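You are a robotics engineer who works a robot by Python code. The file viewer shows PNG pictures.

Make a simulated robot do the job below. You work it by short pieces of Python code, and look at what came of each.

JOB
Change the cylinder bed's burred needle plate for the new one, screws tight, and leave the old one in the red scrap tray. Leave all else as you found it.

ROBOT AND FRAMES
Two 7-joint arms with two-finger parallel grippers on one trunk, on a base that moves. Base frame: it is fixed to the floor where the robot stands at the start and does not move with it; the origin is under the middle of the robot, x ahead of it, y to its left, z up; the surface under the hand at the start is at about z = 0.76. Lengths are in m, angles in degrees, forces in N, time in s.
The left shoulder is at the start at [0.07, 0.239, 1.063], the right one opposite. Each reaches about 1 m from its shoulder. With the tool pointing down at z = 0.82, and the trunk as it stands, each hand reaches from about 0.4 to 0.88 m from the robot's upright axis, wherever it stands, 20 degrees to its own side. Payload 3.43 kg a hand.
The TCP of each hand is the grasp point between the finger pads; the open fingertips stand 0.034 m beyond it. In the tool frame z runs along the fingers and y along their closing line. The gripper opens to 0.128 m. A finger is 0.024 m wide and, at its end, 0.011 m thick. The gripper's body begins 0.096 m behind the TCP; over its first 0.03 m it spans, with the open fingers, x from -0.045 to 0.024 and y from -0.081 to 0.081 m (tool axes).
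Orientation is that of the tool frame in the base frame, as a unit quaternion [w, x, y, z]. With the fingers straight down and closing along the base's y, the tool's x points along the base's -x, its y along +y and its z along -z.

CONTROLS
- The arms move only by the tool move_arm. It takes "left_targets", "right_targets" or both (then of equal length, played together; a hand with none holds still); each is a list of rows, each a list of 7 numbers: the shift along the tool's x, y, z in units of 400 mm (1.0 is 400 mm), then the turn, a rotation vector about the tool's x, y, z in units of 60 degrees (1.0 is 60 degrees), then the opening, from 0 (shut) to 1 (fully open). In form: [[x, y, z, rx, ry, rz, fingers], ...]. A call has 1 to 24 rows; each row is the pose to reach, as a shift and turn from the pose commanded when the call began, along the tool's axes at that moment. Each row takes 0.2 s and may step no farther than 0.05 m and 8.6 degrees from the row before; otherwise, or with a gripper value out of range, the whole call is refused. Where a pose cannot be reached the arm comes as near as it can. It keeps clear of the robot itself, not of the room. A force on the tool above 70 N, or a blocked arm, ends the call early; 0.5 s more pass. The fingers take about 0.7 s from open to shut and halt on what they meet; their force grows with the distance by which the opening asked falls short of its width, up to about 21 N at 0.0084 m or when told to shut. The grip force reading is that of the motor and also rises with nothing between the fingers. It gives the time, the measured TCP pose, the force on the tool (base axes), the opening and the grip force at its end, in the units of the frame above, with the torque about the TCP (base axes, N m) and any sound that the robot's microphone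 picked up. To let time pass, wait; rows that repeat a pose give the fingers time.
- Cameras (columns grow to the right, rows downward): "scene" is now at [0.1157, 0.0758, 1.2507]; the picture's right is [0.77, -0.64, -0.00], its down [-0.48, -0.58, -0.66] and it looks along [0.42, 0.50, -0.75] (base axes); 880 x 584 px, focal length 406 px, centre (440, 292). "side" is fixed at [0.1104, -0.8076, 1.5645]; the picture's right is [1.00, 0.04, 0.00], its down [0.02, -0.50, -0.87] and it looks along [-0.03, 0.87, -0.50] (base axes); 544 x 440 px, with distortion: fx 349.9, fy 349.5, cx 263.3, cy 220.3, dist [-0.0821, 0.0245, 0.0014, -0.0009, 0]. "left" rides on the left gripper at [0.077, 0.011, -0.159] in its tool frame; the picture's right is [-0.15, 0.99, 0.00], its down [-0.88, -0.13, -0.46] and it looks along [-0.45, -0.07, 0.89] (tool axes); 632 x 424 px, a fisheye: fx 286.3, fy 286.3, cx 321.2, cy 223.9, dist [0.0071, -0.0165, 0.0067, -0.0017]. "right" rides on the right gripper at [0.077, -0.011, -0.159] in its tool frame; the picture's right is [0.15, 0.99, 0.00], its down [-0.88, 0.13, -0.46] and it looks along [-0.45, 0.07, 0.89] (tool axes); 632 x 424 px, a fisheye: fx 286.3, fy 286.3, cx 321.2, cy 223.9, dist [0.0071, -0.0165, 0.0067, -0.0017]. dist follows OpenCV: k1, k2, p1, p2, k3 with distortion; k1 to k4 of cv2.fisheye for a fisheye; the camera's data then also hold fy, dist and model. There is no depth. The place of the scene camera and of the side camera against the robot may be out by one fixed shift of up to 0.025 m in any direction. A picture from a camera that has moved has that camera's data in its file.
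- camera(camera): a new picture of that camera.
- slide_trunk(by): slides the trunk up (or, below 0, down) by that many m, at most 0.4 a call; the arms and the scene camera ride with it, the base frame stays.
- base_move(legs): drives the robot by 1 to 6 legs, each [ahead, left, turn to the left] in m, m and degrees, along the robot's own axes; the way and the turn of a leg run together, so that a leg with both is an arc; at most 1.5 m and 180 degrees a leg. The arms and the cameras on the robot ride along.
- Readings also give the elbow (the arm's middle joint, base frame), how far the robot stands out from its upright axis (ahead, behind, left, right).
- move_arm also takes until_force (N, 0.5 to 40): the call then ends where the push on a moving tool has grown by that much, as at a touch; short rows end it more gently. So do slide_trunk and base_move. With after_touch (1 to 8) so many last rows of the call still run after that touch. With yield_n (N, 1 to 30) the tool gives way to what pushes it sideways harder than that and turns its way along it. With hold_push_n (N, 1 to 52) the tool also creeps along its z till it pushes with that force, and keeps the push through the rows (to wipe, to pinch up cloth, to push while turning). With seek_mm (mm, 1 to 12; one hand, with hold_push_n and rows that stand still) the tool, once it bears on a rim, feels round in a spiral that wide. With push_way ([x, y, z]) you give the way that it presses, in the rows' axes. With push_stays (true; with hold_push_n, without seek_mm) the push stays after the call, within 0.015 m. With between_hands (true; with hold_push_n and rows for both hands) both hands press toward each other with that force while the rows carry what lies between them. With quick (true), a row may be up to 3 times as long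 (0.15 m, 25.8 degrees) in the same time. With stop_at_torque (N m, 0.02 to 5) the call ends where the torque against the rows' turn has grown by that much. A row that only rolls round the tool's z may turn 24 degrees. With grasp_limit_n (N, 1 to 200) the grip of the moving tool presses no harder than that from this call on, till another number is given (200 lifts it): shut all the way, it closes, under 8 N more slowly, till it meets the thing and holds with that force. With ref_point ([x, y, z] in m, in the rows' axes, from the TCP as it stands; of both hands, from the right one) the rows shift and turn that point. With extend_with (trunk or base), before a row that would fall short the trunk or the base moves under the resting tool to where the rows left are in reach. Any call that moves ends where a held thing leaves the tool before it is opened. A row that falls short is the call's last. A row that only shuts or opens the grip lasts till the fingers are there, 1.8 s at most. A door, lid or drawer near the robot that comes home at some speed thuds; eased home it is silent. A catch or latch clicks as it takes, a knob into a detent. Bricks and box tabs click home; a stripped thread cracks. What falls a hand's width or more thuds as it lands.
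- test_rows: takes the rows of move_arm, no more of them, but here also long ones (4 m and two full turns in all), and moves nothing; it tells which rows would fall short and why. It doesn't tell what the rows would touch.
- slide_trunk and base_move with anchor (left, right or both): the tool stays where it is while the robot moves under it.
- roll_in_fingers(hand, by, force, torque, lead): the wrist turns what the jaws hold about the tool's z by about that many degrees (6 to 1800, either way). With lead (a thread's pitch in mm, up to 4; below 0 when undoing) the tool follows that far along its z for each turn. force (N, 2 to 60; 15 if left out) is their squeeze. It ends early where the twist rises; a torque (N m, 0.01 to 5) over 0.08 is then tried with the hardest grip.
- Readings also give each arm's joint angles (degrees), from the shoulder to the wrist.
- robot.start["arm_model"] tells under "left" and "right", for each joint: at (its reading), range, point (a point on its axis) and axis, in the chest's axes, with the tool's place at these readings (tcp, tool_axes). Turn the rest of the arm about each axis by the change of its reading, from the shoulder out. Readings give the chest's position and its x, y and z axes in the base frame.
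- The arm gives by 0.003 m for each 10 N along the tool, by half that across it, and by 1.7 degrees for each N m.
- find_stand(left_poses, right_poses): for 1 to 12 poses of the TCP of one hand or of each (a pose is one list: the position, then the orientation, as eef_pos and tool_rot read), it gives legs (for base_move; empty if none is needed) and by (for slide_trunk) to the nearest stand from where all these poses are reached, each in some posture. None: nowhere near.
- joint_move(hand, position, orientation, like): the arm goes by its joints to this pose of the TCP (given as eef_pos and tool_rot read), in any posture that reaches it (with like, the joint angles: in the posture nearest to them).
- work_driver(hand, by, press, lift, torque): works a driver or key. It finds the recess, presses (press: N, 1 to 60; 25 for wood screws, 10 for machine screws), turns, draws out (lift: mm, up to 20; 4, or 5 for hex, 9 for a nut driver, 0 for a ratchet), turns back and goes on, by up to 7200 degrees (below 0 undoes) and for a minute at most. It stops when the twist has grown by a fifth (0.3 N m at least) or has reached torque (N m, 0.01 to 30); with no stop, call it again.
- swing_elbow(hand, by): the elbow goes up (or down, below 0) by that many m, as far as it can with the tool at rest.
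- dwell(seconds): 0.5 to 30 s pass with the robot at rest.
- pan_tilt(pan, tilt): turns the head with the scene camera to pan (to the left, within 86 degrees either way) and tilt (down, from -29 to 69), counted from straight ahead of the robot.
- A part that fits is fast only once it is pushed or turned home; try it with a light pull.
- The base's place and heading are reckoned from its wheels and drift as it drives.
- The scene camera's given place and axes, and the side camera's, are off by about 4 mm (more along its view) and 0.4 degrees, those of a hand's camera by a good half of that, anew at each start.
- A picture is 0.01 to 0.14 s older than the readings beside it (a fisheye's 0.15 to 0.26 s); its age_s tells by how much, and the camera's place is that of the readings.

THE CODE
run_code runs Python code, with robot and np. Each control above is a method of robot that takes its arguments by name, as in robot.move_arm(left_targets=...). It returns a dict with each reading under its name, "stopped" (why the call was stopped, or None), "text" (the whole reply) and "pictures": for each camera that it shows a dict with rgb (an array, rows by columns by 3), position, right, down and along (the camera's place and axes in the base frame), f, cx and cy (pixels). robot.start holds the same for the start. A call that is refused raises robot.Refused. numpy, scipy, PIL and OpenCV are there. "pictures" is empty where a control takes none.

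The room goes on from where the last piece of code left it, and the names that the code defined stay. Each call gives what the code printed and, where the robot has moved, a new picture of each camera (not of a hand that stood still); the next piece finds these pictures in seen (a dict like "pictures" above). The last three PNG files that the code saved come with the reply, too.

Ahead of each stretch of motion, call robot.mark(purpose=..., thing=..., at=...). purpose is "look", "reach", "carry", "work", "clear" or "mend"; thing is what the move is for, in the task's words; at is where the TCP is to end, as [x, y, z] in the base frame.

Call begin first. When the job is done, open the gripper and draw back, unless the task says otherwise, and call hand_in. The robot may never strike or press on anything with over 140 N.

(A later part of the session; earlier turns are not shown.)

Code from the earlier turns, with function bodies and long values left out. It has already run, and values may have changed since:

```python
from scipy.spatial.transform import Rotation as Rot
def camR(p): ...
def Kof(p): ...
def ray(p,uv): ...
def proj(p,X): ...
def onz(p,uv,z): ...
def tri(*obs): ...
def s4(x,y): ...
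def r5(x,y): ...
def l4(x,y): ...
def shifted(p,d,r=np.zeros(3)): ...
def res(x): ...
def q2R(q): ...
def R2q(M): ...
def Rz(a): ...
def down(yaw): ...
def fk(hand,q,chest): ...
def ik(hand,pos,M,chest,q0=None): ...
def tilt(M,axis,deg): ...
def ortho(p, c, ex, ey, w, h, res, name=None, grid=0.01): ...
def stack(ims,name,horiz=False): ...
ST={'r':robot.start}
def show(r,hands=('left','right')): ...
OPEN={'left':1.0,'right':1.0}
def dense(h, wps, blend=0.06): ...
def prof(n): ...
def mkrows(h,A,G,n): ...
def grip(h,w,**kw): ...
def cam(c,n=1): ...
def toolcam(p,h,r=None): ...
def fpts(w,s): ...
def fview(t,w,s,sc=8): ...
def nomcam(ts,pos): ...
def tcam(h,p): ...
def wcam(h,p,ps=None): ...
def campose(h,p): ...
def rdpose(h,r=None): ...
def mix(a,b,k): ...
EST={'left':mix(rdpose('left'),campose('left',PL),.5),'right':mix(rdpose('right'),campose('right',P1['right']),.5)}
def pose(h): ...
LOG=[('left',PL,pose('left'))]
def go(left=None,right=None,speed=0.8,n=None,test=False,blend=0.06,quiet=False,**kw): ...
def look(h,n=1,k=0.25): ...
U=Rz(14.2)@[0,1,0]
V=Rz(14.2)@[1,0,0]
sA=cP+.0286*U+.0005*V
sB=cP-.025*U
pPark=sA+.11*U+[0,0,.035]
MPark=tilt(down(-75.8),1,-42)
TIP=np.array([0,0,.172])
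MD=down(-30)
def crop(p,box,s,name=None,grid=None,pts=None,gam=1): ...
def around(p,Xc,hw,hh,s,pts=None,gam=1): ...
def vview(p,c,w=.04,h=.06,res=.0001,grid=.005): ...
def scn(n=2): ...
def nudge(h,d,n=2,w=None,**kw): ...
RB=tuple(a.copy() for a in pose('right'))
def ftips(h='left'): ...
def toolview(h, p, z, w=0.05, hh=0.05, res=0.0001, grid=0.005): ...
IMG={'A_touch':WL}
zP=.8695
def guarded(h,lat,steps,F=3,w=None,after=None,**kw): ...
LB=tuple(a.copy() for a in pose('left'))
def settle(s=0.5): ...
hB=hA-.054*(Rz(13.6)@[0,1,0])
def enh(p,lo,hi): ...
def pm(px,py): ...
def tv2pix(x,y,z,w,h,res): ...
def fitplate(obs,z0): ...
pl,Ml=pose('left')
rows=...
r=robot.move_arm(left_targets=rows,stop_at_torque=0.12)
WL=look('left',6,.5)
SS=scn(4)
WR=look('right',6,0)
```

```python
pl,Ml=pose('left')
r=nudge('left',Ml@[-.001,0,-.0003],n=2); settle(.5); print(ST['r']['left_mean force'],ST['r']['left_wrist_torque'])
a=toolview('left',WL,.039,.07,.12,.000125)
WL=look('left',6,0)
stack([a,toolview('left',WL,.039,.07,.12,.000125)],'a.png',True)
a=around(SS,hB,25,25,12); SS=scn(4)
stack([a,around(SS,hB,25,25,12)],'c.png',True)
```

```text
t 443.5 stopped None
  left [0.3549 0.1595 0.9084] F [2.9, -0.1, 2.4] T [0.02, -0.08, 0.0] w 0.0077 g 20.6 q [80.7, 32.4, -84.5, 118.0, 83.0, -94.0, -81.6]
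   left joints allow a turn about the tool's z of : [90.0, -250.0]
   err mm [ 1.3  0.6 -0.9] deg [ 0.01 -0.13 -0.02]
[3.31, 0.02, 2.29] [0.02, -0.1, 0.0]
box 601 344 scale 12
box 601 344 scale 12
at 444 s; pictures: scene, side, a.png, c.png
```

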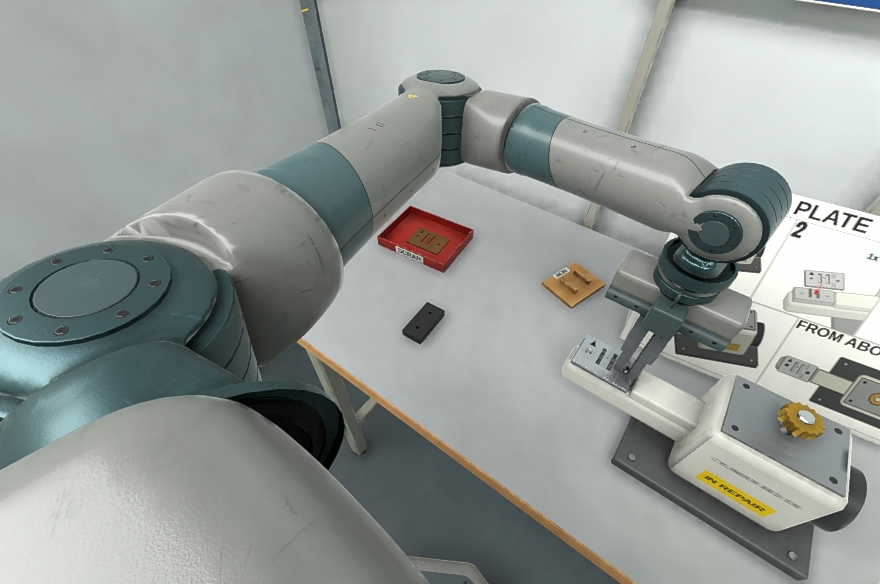

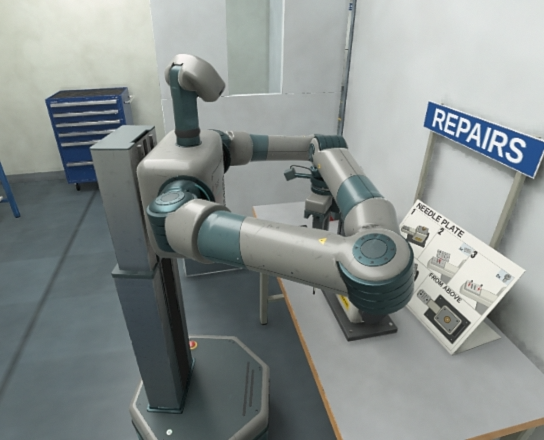

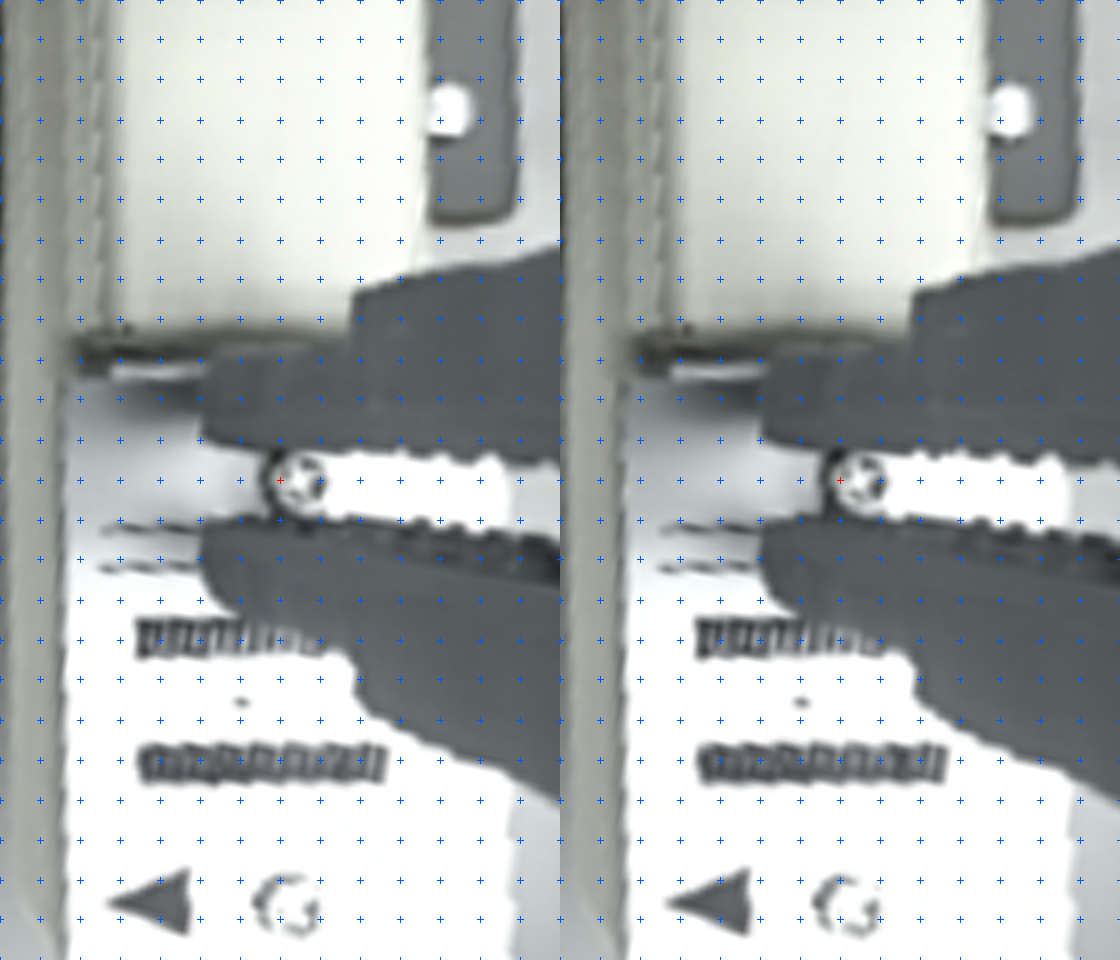

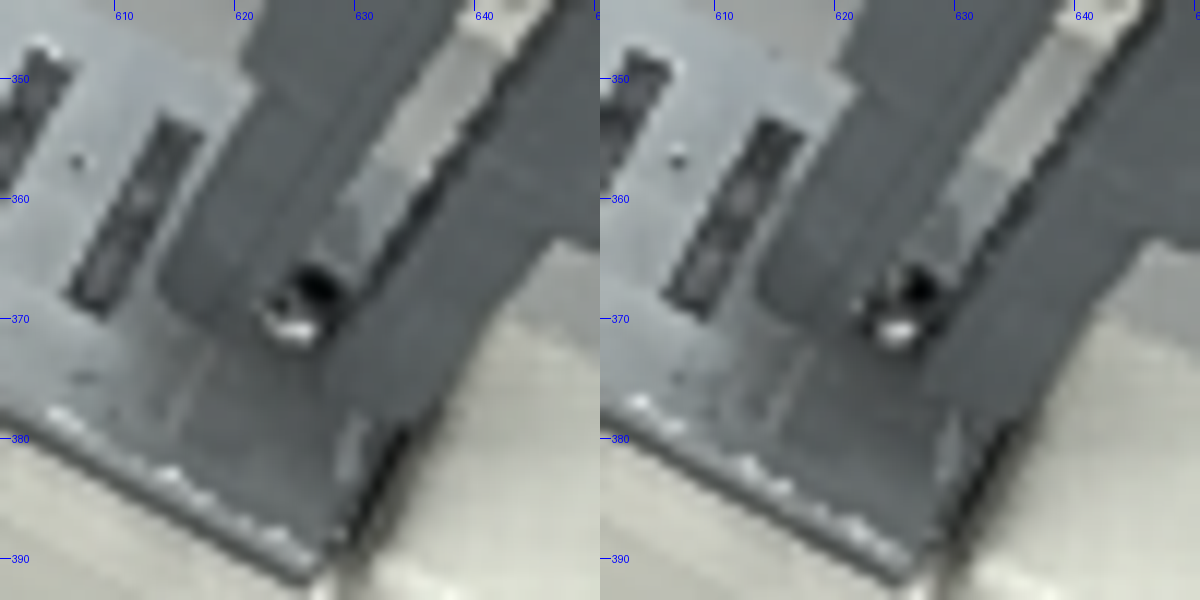

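```python
r=nudge('left',Ml@[.0017,0,0],n=1)
r=robot.roll_in_fingers(hand='left',by=1800,force=15,lead=0.8); show(r,('left',)); OPEN['left']=r['left_width']/.128
EST['left']=rdpose('left'); WL=look('left',4,.5); print(pose('left'))
toolview('left',WL,.035,.14,.12,.000125).save('a.png')
SS=scn(4);WR=look('right',4,0)
stack([around(p,hB,25,25,12) for p in(SS,WR)],'c.png',True)
```

```text
t 444.5 stopped None
  left [0.3549 0.1596 0.9084] F [1.2, -0.8, 2.8] T [-0.01, -0.06, -0.03] w 0.0076 g 21.2 q [80.7, 32.5, -84.5, 118.0, 83.0, -94.0, -81.7]
   left joints allow a turn about the tool's z of : [90.0, -250.0]
   err mm [-0.3  0.3 -0.9] deg [-0.1  -0.14 -0.02]
t 501.9 stopped None
  left [0.3542 0.1611 0.9063] F [0.0, -0.7, 0.1] T [0.01, 0.0, 0.0] w 0.0147 g 0.0 q [76.1, 31.9, -79.1, 117.9, 80.9, -98.7, -152.9]
   left_mean force : [-0.23, -0.8, -0.44]
   right_mean force : [0.1, 0.27, -0.81]
   fingers rolled : 1510.0
   strokes : 9
(array([0.3548, 0.1612, 0.9067]), array([[ 0.5413, -0.8408, -0.0007],
       [-0.8408, -0.5413,  0.0018],
       [-0.0019, -0.0004, -1.    ]]))
box 601 344 scale 12
box 473 156 scale 12
at 502 s; pictures: scene, left, side, a.png, c.png
```

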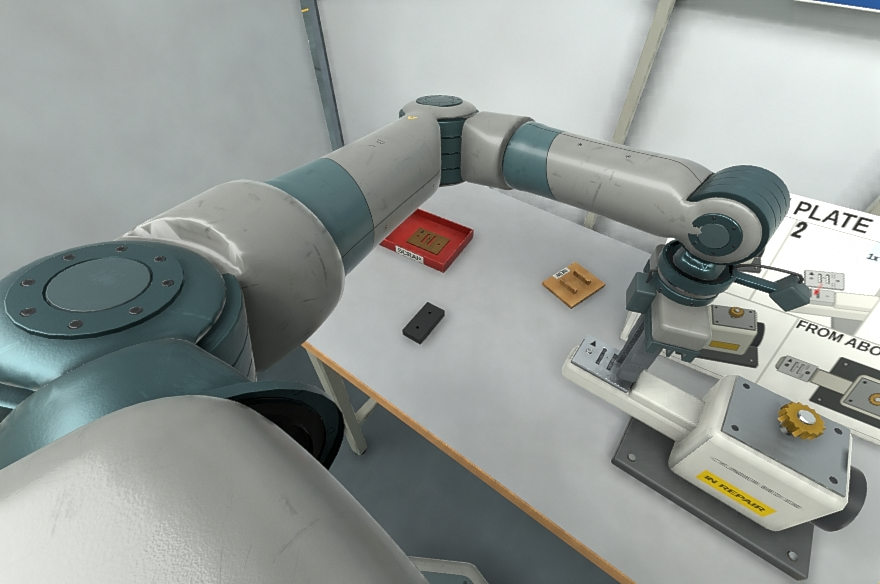

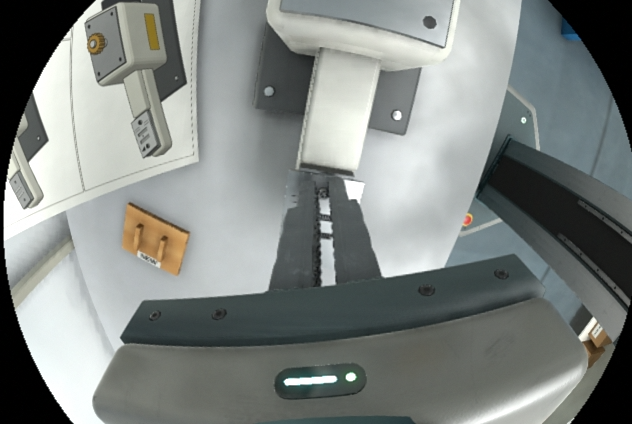

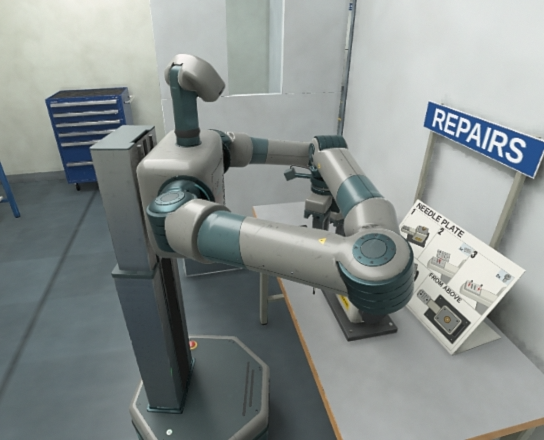

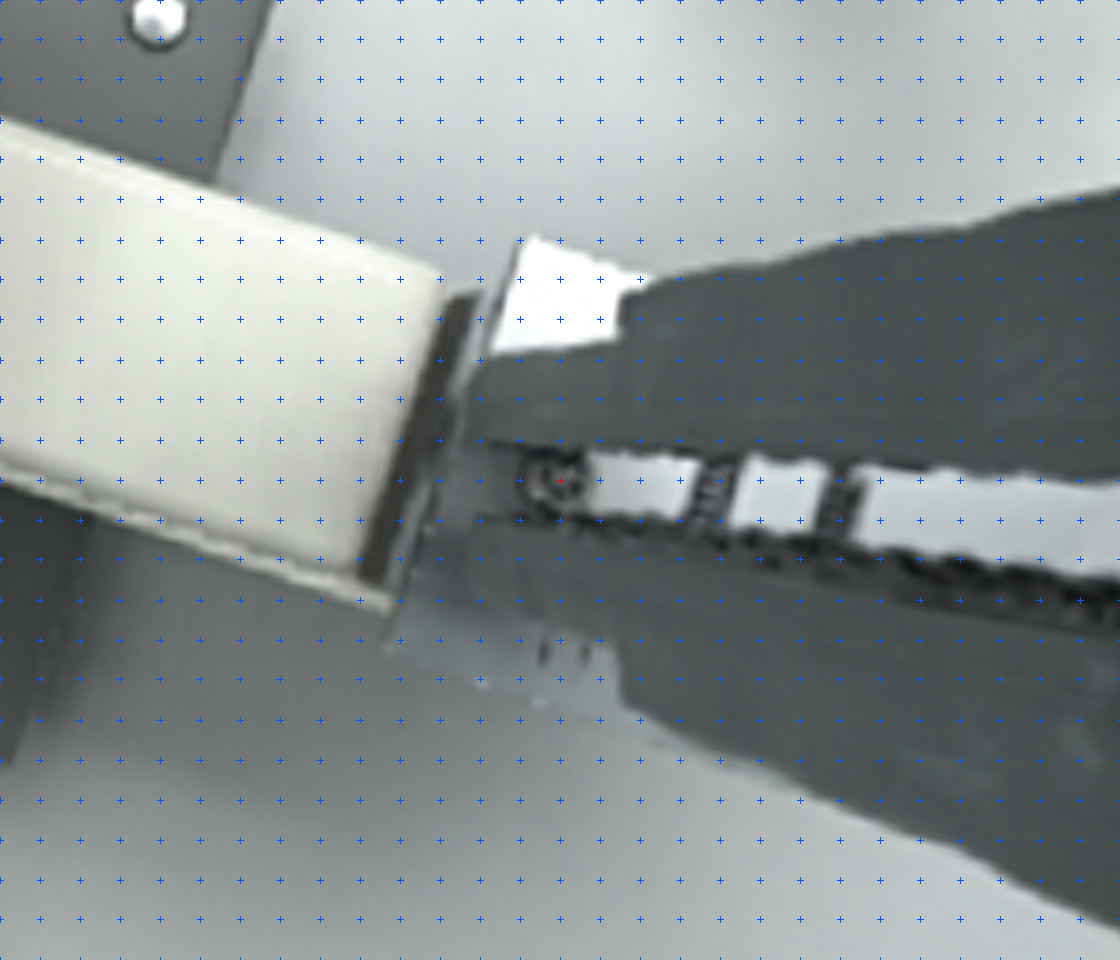

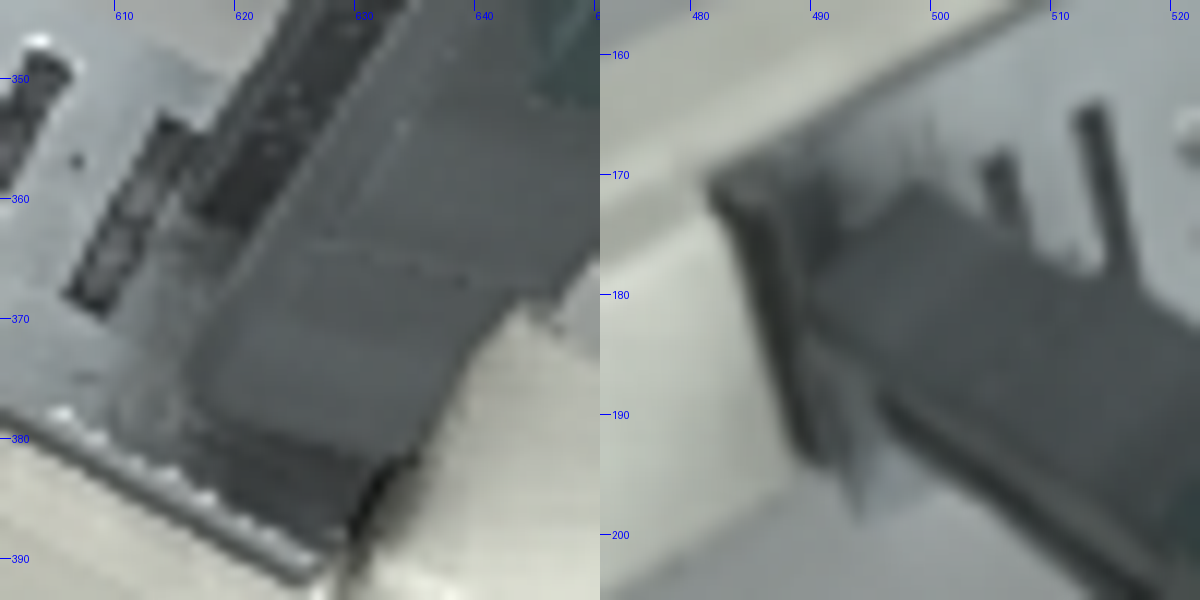

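```python
print(r['text'][-300:])
g=OPEN['left']
A_=[8,24,45,68,91,114,135,151,161]
rows=[[0,0,.0016*a/161/.4,0,0,-a/60,g] for a in A_]
r=robot.move_arm(left_targets=rows); show(r,('left',))
EST['left']=rdpose('left'); W0=look('left',4,.5)
r=robot.roll_in_fingers(hand='left',by=360,force=15,lead=0.8); show(r,('left',)); OPEN['left']=r['left_width']/.128
settle(.5)
EST['left']=rdpose('left'); WL=look('left',4,.5); print(pose('left'))
stack([toolview('left',p,.031,.13,.045) for p in(W0,WL,IMG['B_touch'])],'a.png')
```

```text
down, up): [-0.665, 0.275]
robot x, y, heading: [-0.1569, 0.0529, -0.2]
stands out: [0.579, 0.299, 0.511, 0.545]
chest position: [-0.151, 0.0516, 1.184]
chest axes: [[1.0, -0.0012, -0.0041], [0.0012, 1.0, 0.0001], [0.0041, -0.0001, 1.0]]
head pan, tilt: [50.2, 48.8]
fingers rolled: 1510.0
strokes: 9
t 504.3 stopped None
  left [0.3551 0.1606 0.9056] F [0.1, -0.1, 0.2] T [-0.03, 0.01, -0.02] w 0.0147 g 0.0 q [73.7, 31.4, -76.1, 117.7, 79.7, -101.1, 7.9]
   left joints allow a turn about the tool's z of : [180.0, -160.0]
t 527.8 stopped None
  left [0.353  0.1602 0.9042] F [0.0, -0.4, -0.4] T [-0.02, -0.01, -0.02] w 0.0147 g 0.2 q [70.2, 30.5, -71.8, 117.7, 78.3, -104.7, 6.1]
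   left_mean force : [0.54, 0.54, -0.13]
   right_mean force : [-0.21, 0.0, -0.92]
   fingers rolled : 360.0
   strokes : 6
(array([0.354 , 0.1598, 0.9046]), array([[-0.2258,  0.9742, -0.0063],
       [ 0.9742,  0.2258,  0.0024],
       [ 0.0037, -0.0056, -1.    ]]))
at 528 s; pictures: scene, left, side, a.png
```

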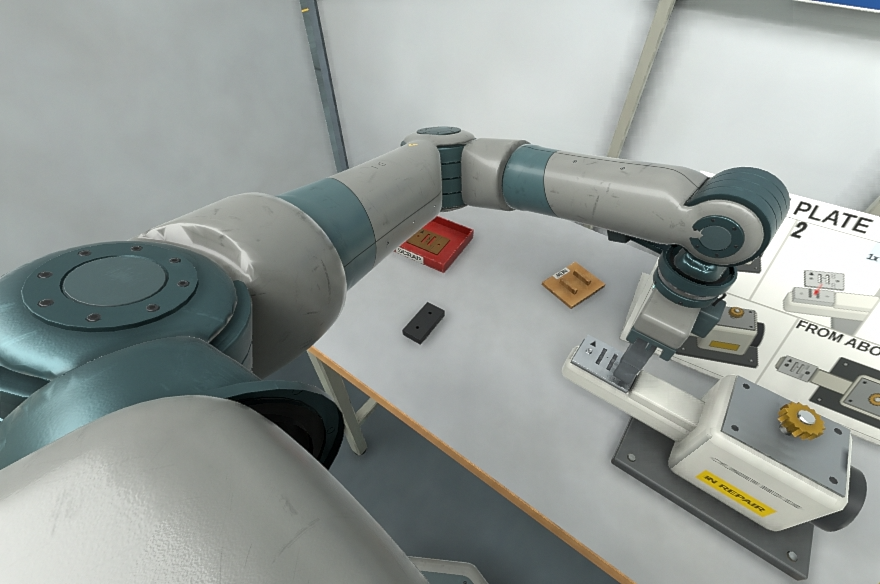

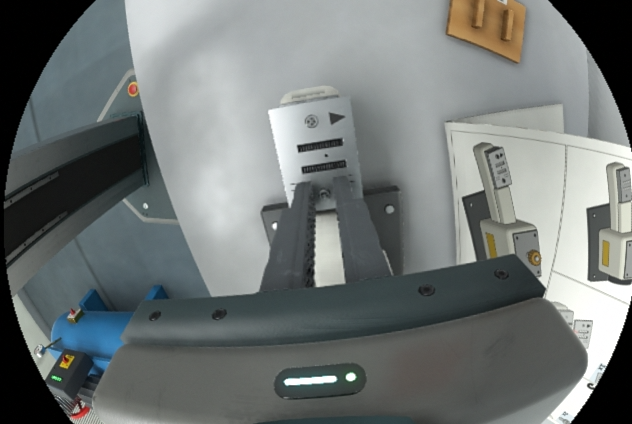

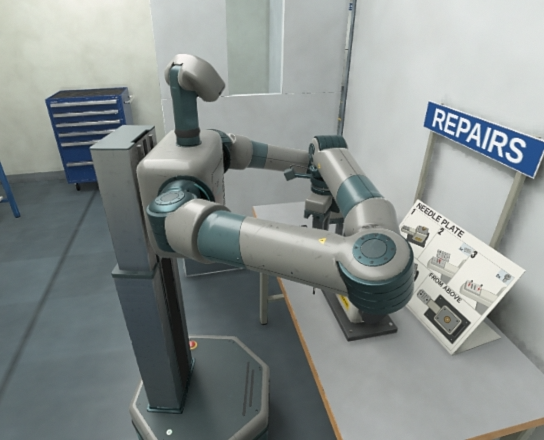

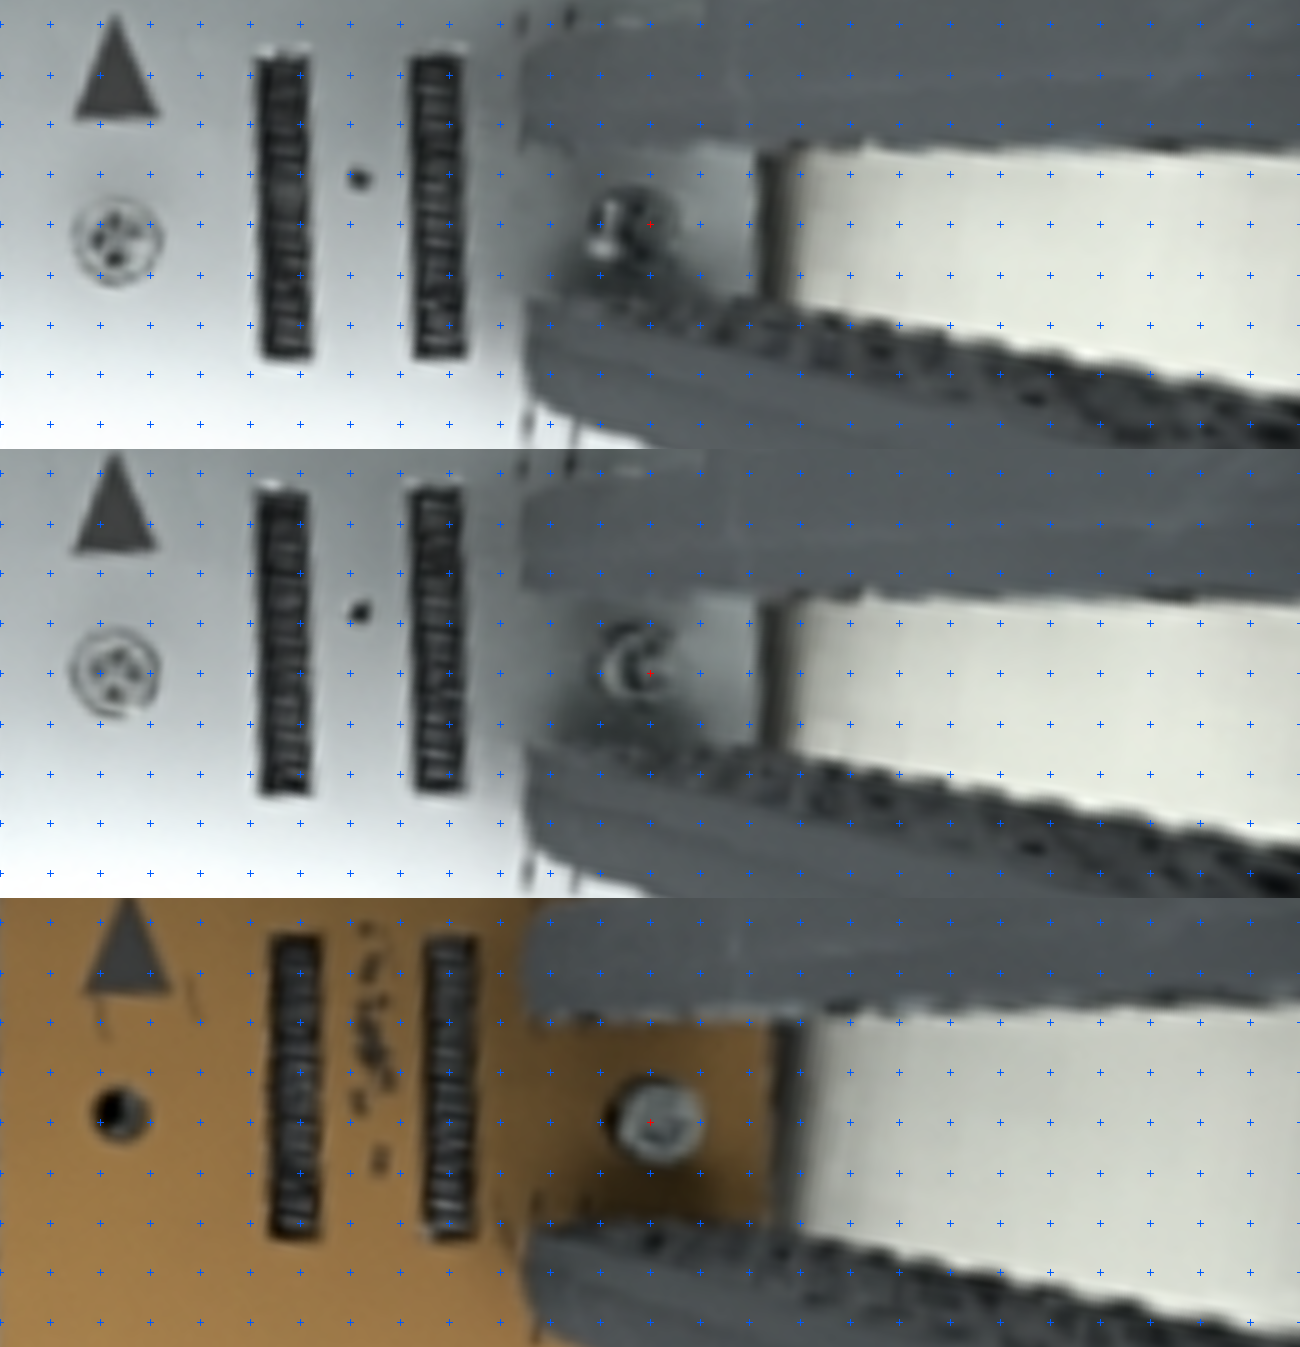

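```python
pl,Ml=pose('left'); EST['right']=mix(mix(rdpose('right'),campose('right',cam('right')),.5),EST['right'],.4)
pB=RB[0]+[0,0,.0015]
wl=[(pl+[0,0,.035],None,.03),(pPark+[0,-.03,.03],mix((pl,Ml),(pl,MPark),.85)[1],.07),(pPark,MPark,.07)]
wr=[([.25,.08,1.09],None,0),(pB+[0,0,.025],MD,0),(pB,MD,0)]
go(left=wl,right=wr,test=True,blend=.04)
robot.mark(purpose='carry',thing='screwdriver',at=pB.tolist())
r=go(left=wl,right=wr,blend=.04,speed=.6); settle(1.0)
WL=look('left',4);WR=look('right',2);SS=scn(3)
stack([vview(p,sB+[0,0,.015]) for p in(WL,SS,WR)],'a.png',True)
W8=wcam(*LOG[8])
stack([vview(p,sA+[0,0,.003],.07,.04,.00007) for p in(WL,W8)],'b.png')
```

```text
rows 12 maxstep 0.721078878066485
every row is in reach
t 532.5 stopped None
  left [0.3158 0.3222 0.9065] F [0.0, 0.3, -0.5] T [0.01, -0.01, -0.01] w 0.0697 g 0.1 q [51.8, 76.5, -63.9, 125.7, 100.5, -49.7, -38.0]
  right [0.3554 0.1579 1.0528] F [-0.2, -0.1, -1.4] T [-0.02, -0.01, 0.02] w 0.0287 g 21.3 q [97.5, 3.0, -82.4, 95.7, -82.0, 97.1, -56.5]
   left joints allow a turn about the tool's z of : [130.0, -210.0]
   right joints allow a turn about the tool's z of : [260.0, -110.0]
   err mm [ 1.6  2.4 -0.4] deg [ 0.06 -0.3  -0.25]
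   err mm [ 2.7 -0.3 -1.4] deg [-0.06 -0.22  0.09]
right = [-0.9774 -0.2112  0.    ] elev 15.2
right = [ 0.1451 -0.9894  0.    ] elev 51.3
right = [-0.3467 -0.938   0.    ] elev 77.0
right = [-0.9785 -0.2063  0.    ] elev 20.3
right = [-0.9783 -0.2072  0.    ] elev 20.1
at 534 s; pictures: scene, right, left, side, a.png, b.png
```

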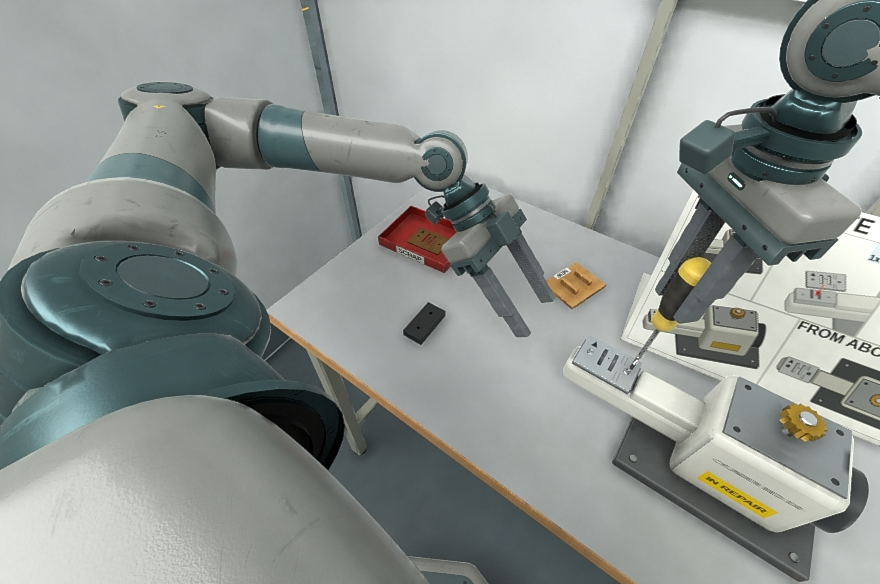

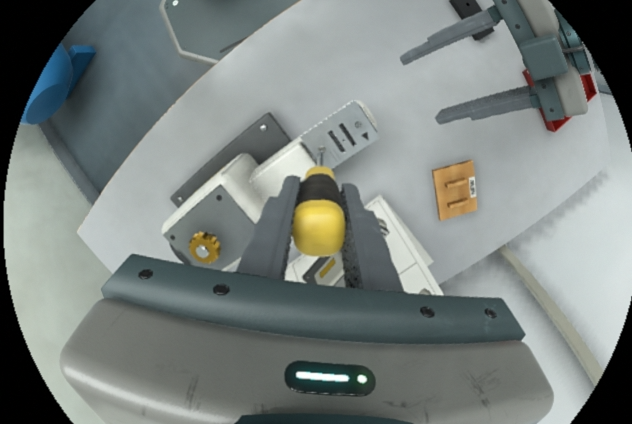

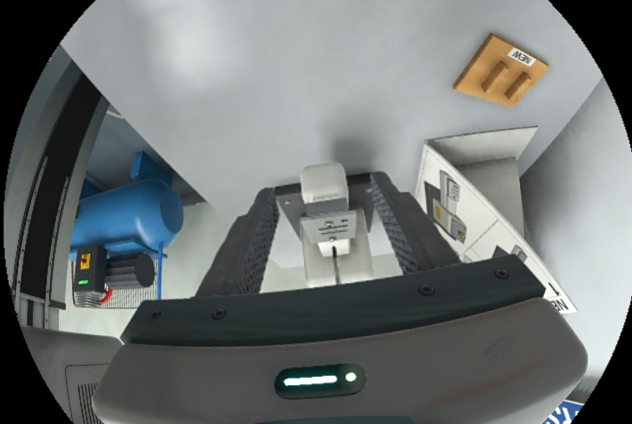

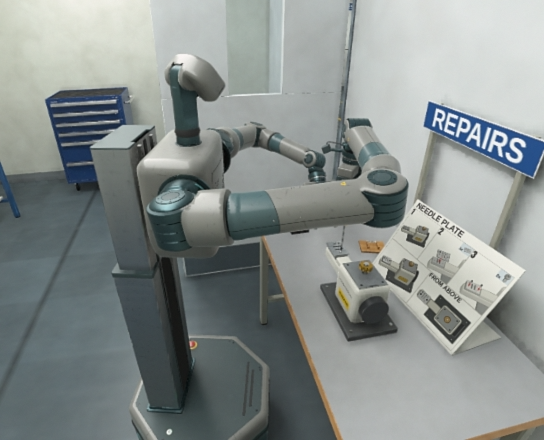

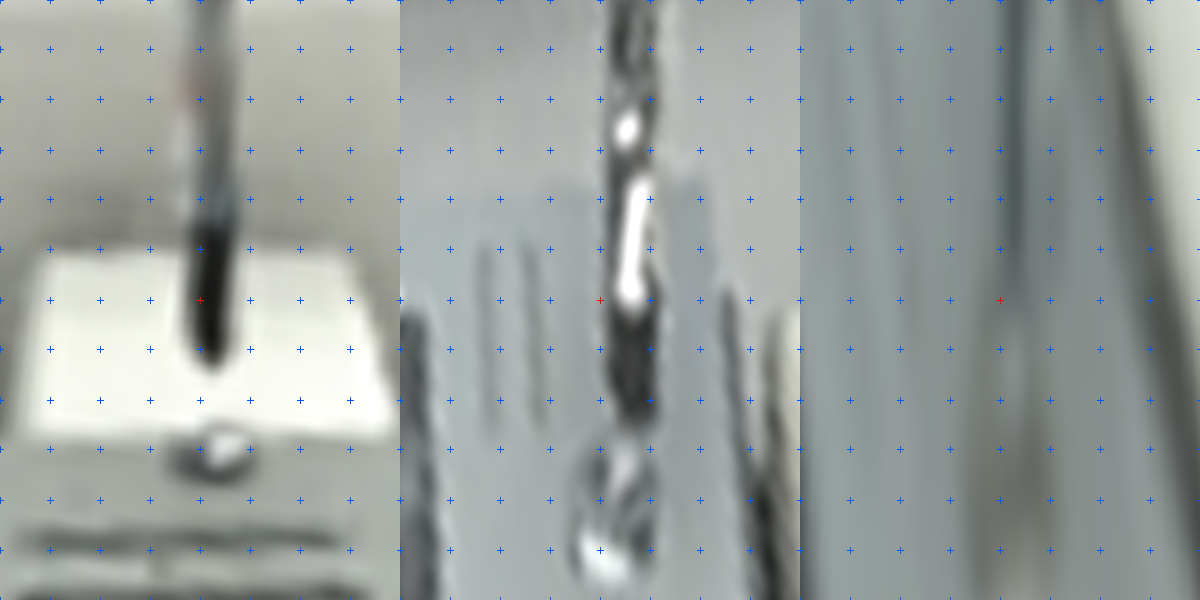

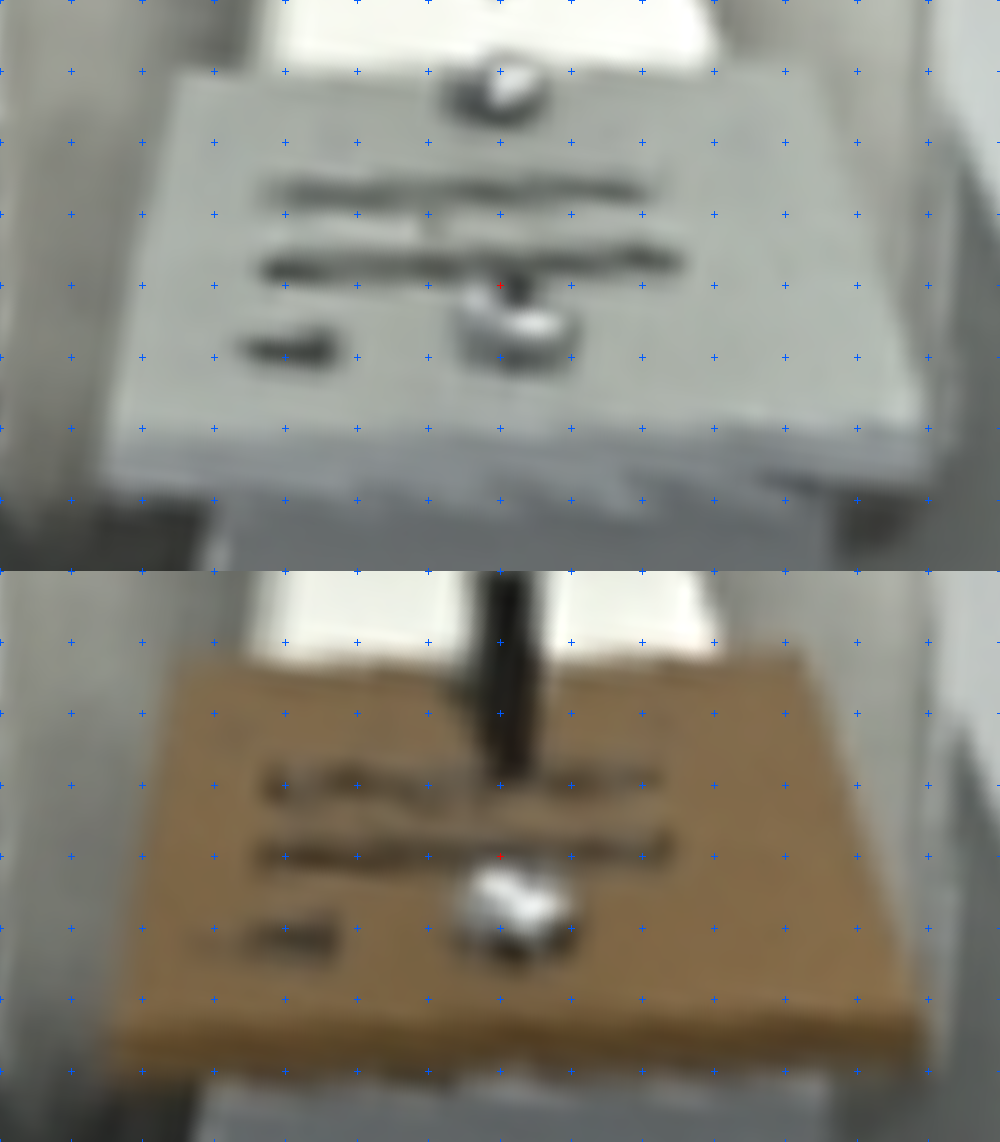

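```python
r=nudge('right',.0014*U-.0002*V,n=1)
robot.mark(purpose='work',thing='needle plate screw',at=(pose('right')[0]-[0,0,.008]).tolist())
RB2=tuple(a.copy() for a in pose('right'))
r=robot.work_driver(hand='right',by=720,press=12,lift=4,torque=0.5); show(r,('right',)); print(r['text'][-250:])
EST['right']=rdpose('right')
WL=look('left',4,0);WR=look('right',2,.5);SS=scn()
stack([vview(p,sB+[0,0,.015]) for p in(WL,SS,WR)],'a.png',True)
print(pose('right'))
```

```text
t 534.3 stopped None
  right [0.3535 0.1585 1.0537] F [-0.7, -0.2, -0.4] T [-0.02, -0.04, -0.03] w 0.0287 g 20.8 q [97.5, 2.9, -82.4, 95.8, -82.0, 97.1, -56.4]
   right joints allow a turn about the tool's z of : [260.0, -110.0]
   err mm [ 0.4 -0.6  0.4] deg [-0.05 -0.15  0.1 ]
t 550.8 stopped the twist has grown
  right [0.3565 0.1607 1.0444] F [-0.1, -1.0, 0.3] T [0.01, 0.01, 0.0] w 0.0288 g 20.9 q [100.1, 3.1, -86.9, 95.1, -79.4, 92.5, 38.3]
   turned : 40.0
.0529, -0.2]
stands out: [0.584, 0.299, 0.73, 0.306]
chest position: [-0.1542, 0.0541, 1.1842]
chest axes: [[1.0, -0.0013, -0.0037], [0.0013, 1.0, -0.0022], [0.0037, 0.0022, 1.0]]
head pan, tilt: [50.2, 48.8]
turned: 40.0
stopped: the twist has grown
right = [-0.9774 -0.2112  0.    ] elev 15.2
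right = [ 0.1449 -0.9894  0.    ] elev 51.3
right = [-0.8598  0.5107  0.    ] elev 76.3
(array([0.3555, 0.1604, 1.044 ]), array([[ 0.5858,  0.8104, -0.0081],
       [ 0.8104, -0.5859, -0.0004],
       [-0.0051, -0.0063, -1.    ]]))
at 551 s; pictures: scene, right, side, a.png
```

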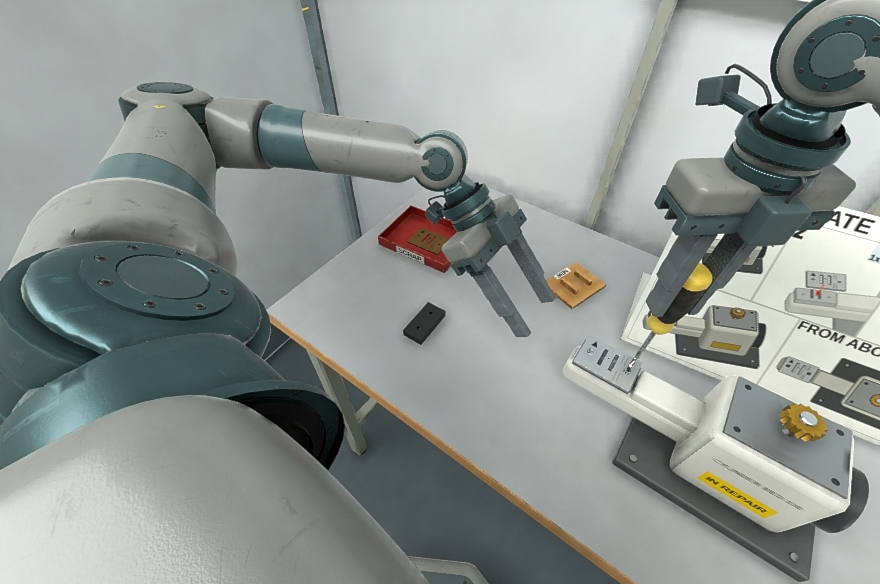

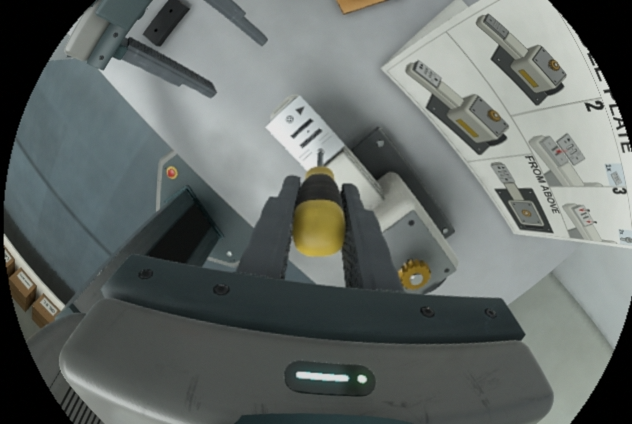

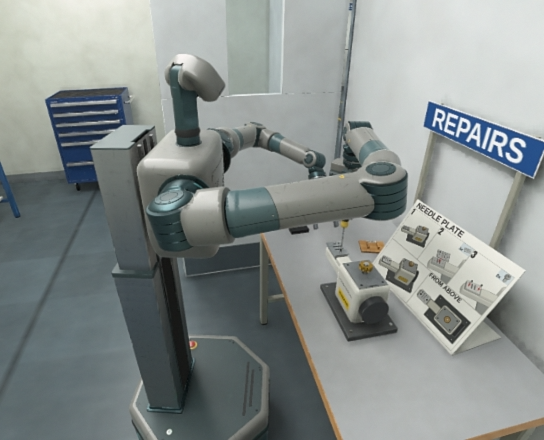

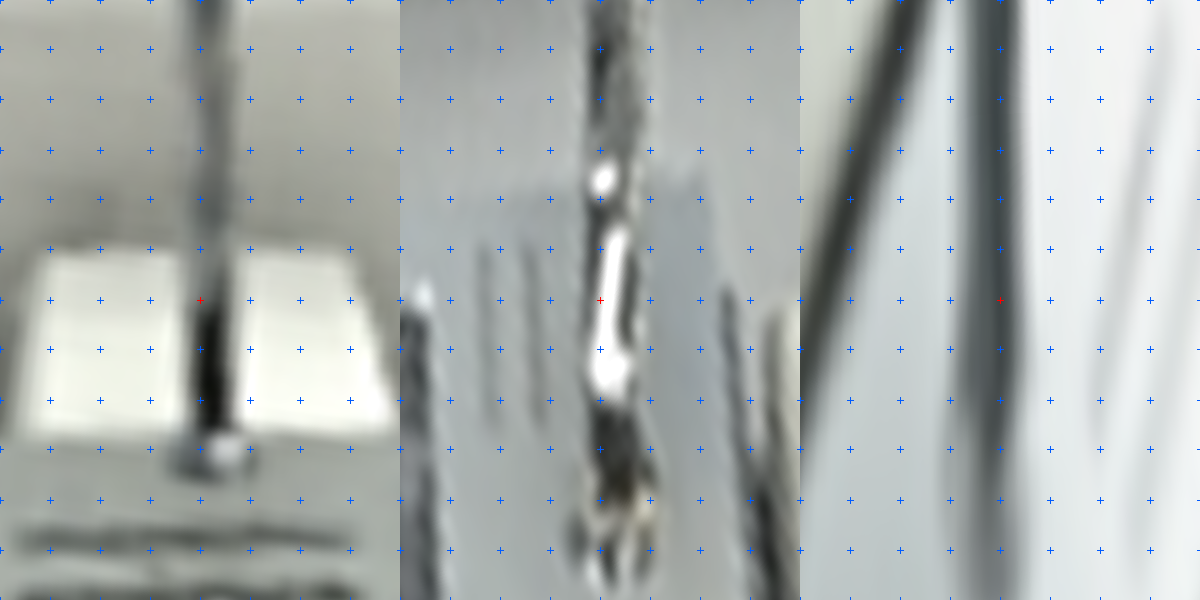

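```python
def nip(total,step,T,push=14):
    n=int(total/step); rows=[[0,0,0,0,0,0,0]]*2+[[0,0,0,0,0,step*(i+1)/60,0] for i in range(n)]
    q0=ST['r']['right_joint angles'][6]; M0=rdpose('right')[1]
    r=robot.move_arm(right_targets=rows,hold_push_n=push,stop_at_torque=T); show(r,('right',))
    print('turned',np.degrees(Rot.from_matrix(M0.T@rdpose('right')[1]).as_rotvec())); return r
r=nip(24,1.5,0.5)
WL=look('left',4,0);WR=look('right',2,0);SS=scn()
stack([vview(p,sB+[0,0,.015]) for p in(WL,SS)],'a.png',True)
```

```text
t 552.5 stopped stopped in row 7 (right hand): the torque grew by the amount asked; the commanded pose is now the measured one
  right [0.357  0.1604 1.0444] F [-0.1, 0.8, 1.1] T [0.01, 0.03, 0.02] w 0.0288 g 20.7 q [100.2, 2.9, -87.1, 94.9, -79.3, 92.5, 40.9]
   right joints allow a turn about the tool's z of : [160.0, -210.0]
   stopped in row 7 (right hand) : the torque grew by the amount asked; the commanded pose is now the measured one
turned [-0.1444 -0.1972  2.6666]
right = [-0.9774 -0.2112  0.    ] elev 15.2
right = [ 0.1449 -0.9894  0.    ] elev 51.3
at 553 s; pictures: scene, side, a.png
```

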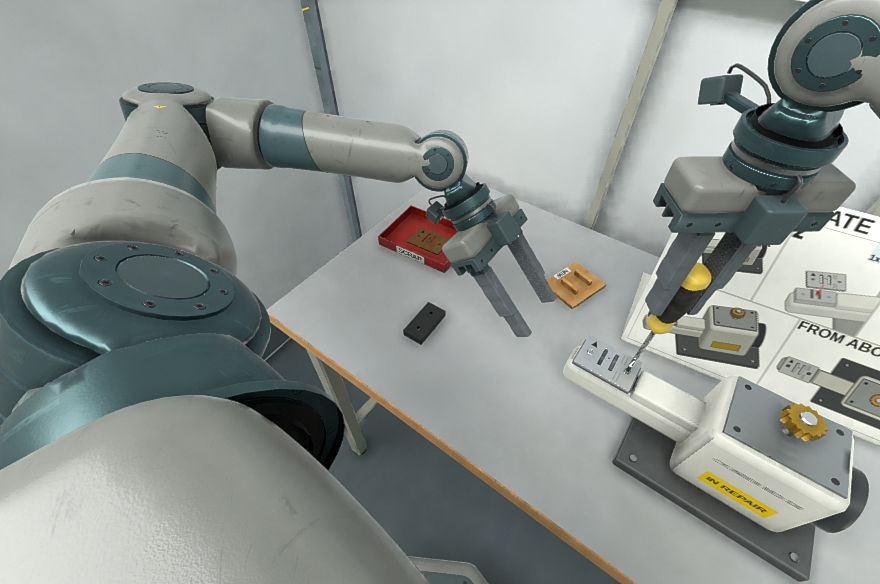

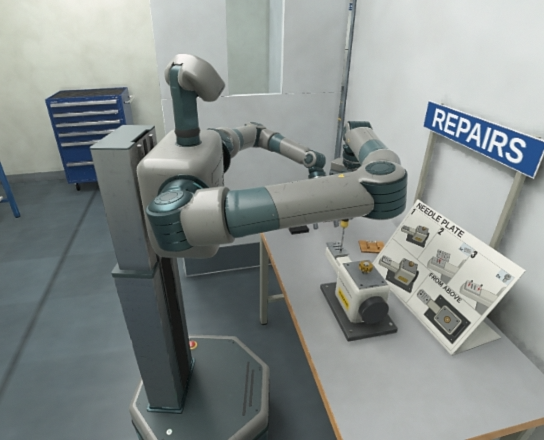

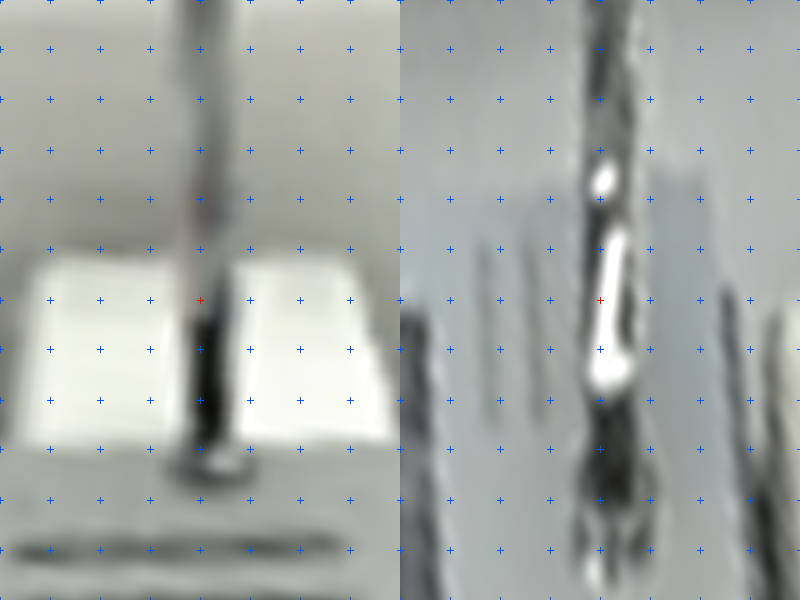

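```python
EST['right']=mix(rdpose('right'),campose('right',LOG[-1][1]),.5)
p0,M=pose('right'); U2=Rz(13.9)@[0,1,0]
tipB=p0+M@TIP; yaw=np.degrees(np.arctan2(M[1,1],M[0,1]))-90; MD2=down(yaw); print(yaw)
pA=tipB+.0538*U2+[0,0,.172+.009]
robot.mark(purpose='carry',thing='screwdriver',at=pA.tolist())
r=go(right=[(p0+[0,0,.014],None,0),(pA+[0,0,.005],MD2,0),(pA,MD2,0)],blend=.01,speed=.3); settle(.8)
WL=look('left',4,0);WR=look('right',2,.2);SS=scn(3)
stack([vview(p,sA+[0,0,.015]) for p in(WL,SS,WR)],'a.png',True)
```

```text
-128.50365549489766
t 554.7 stopped None
  right [0.3441 0.2107 1.0531] F [0.5, 1.1, -0.6] T [-0.01, -0.04, 0.0] w 0.0288 g 21.6 q [101.2, -3.5, -86.6, 90.0, -79.1, 92.4, 42.6]
   right joints allow a turn about the tool's z of : [150.0, -210.0]
   err mm [ 2.9 -1.8 -0.7] deg [ 0.21  0.1  -0.06]
right = [-0.9785 -0.2063  0.    ] elev 18.0
right = [ 0.2798 -0.9601  0.    ] elev 51.4
right = [-0.8497  0.5273  0.    ] elev 77.1
at 555 s; pictures: scene, right, side, a.png
```

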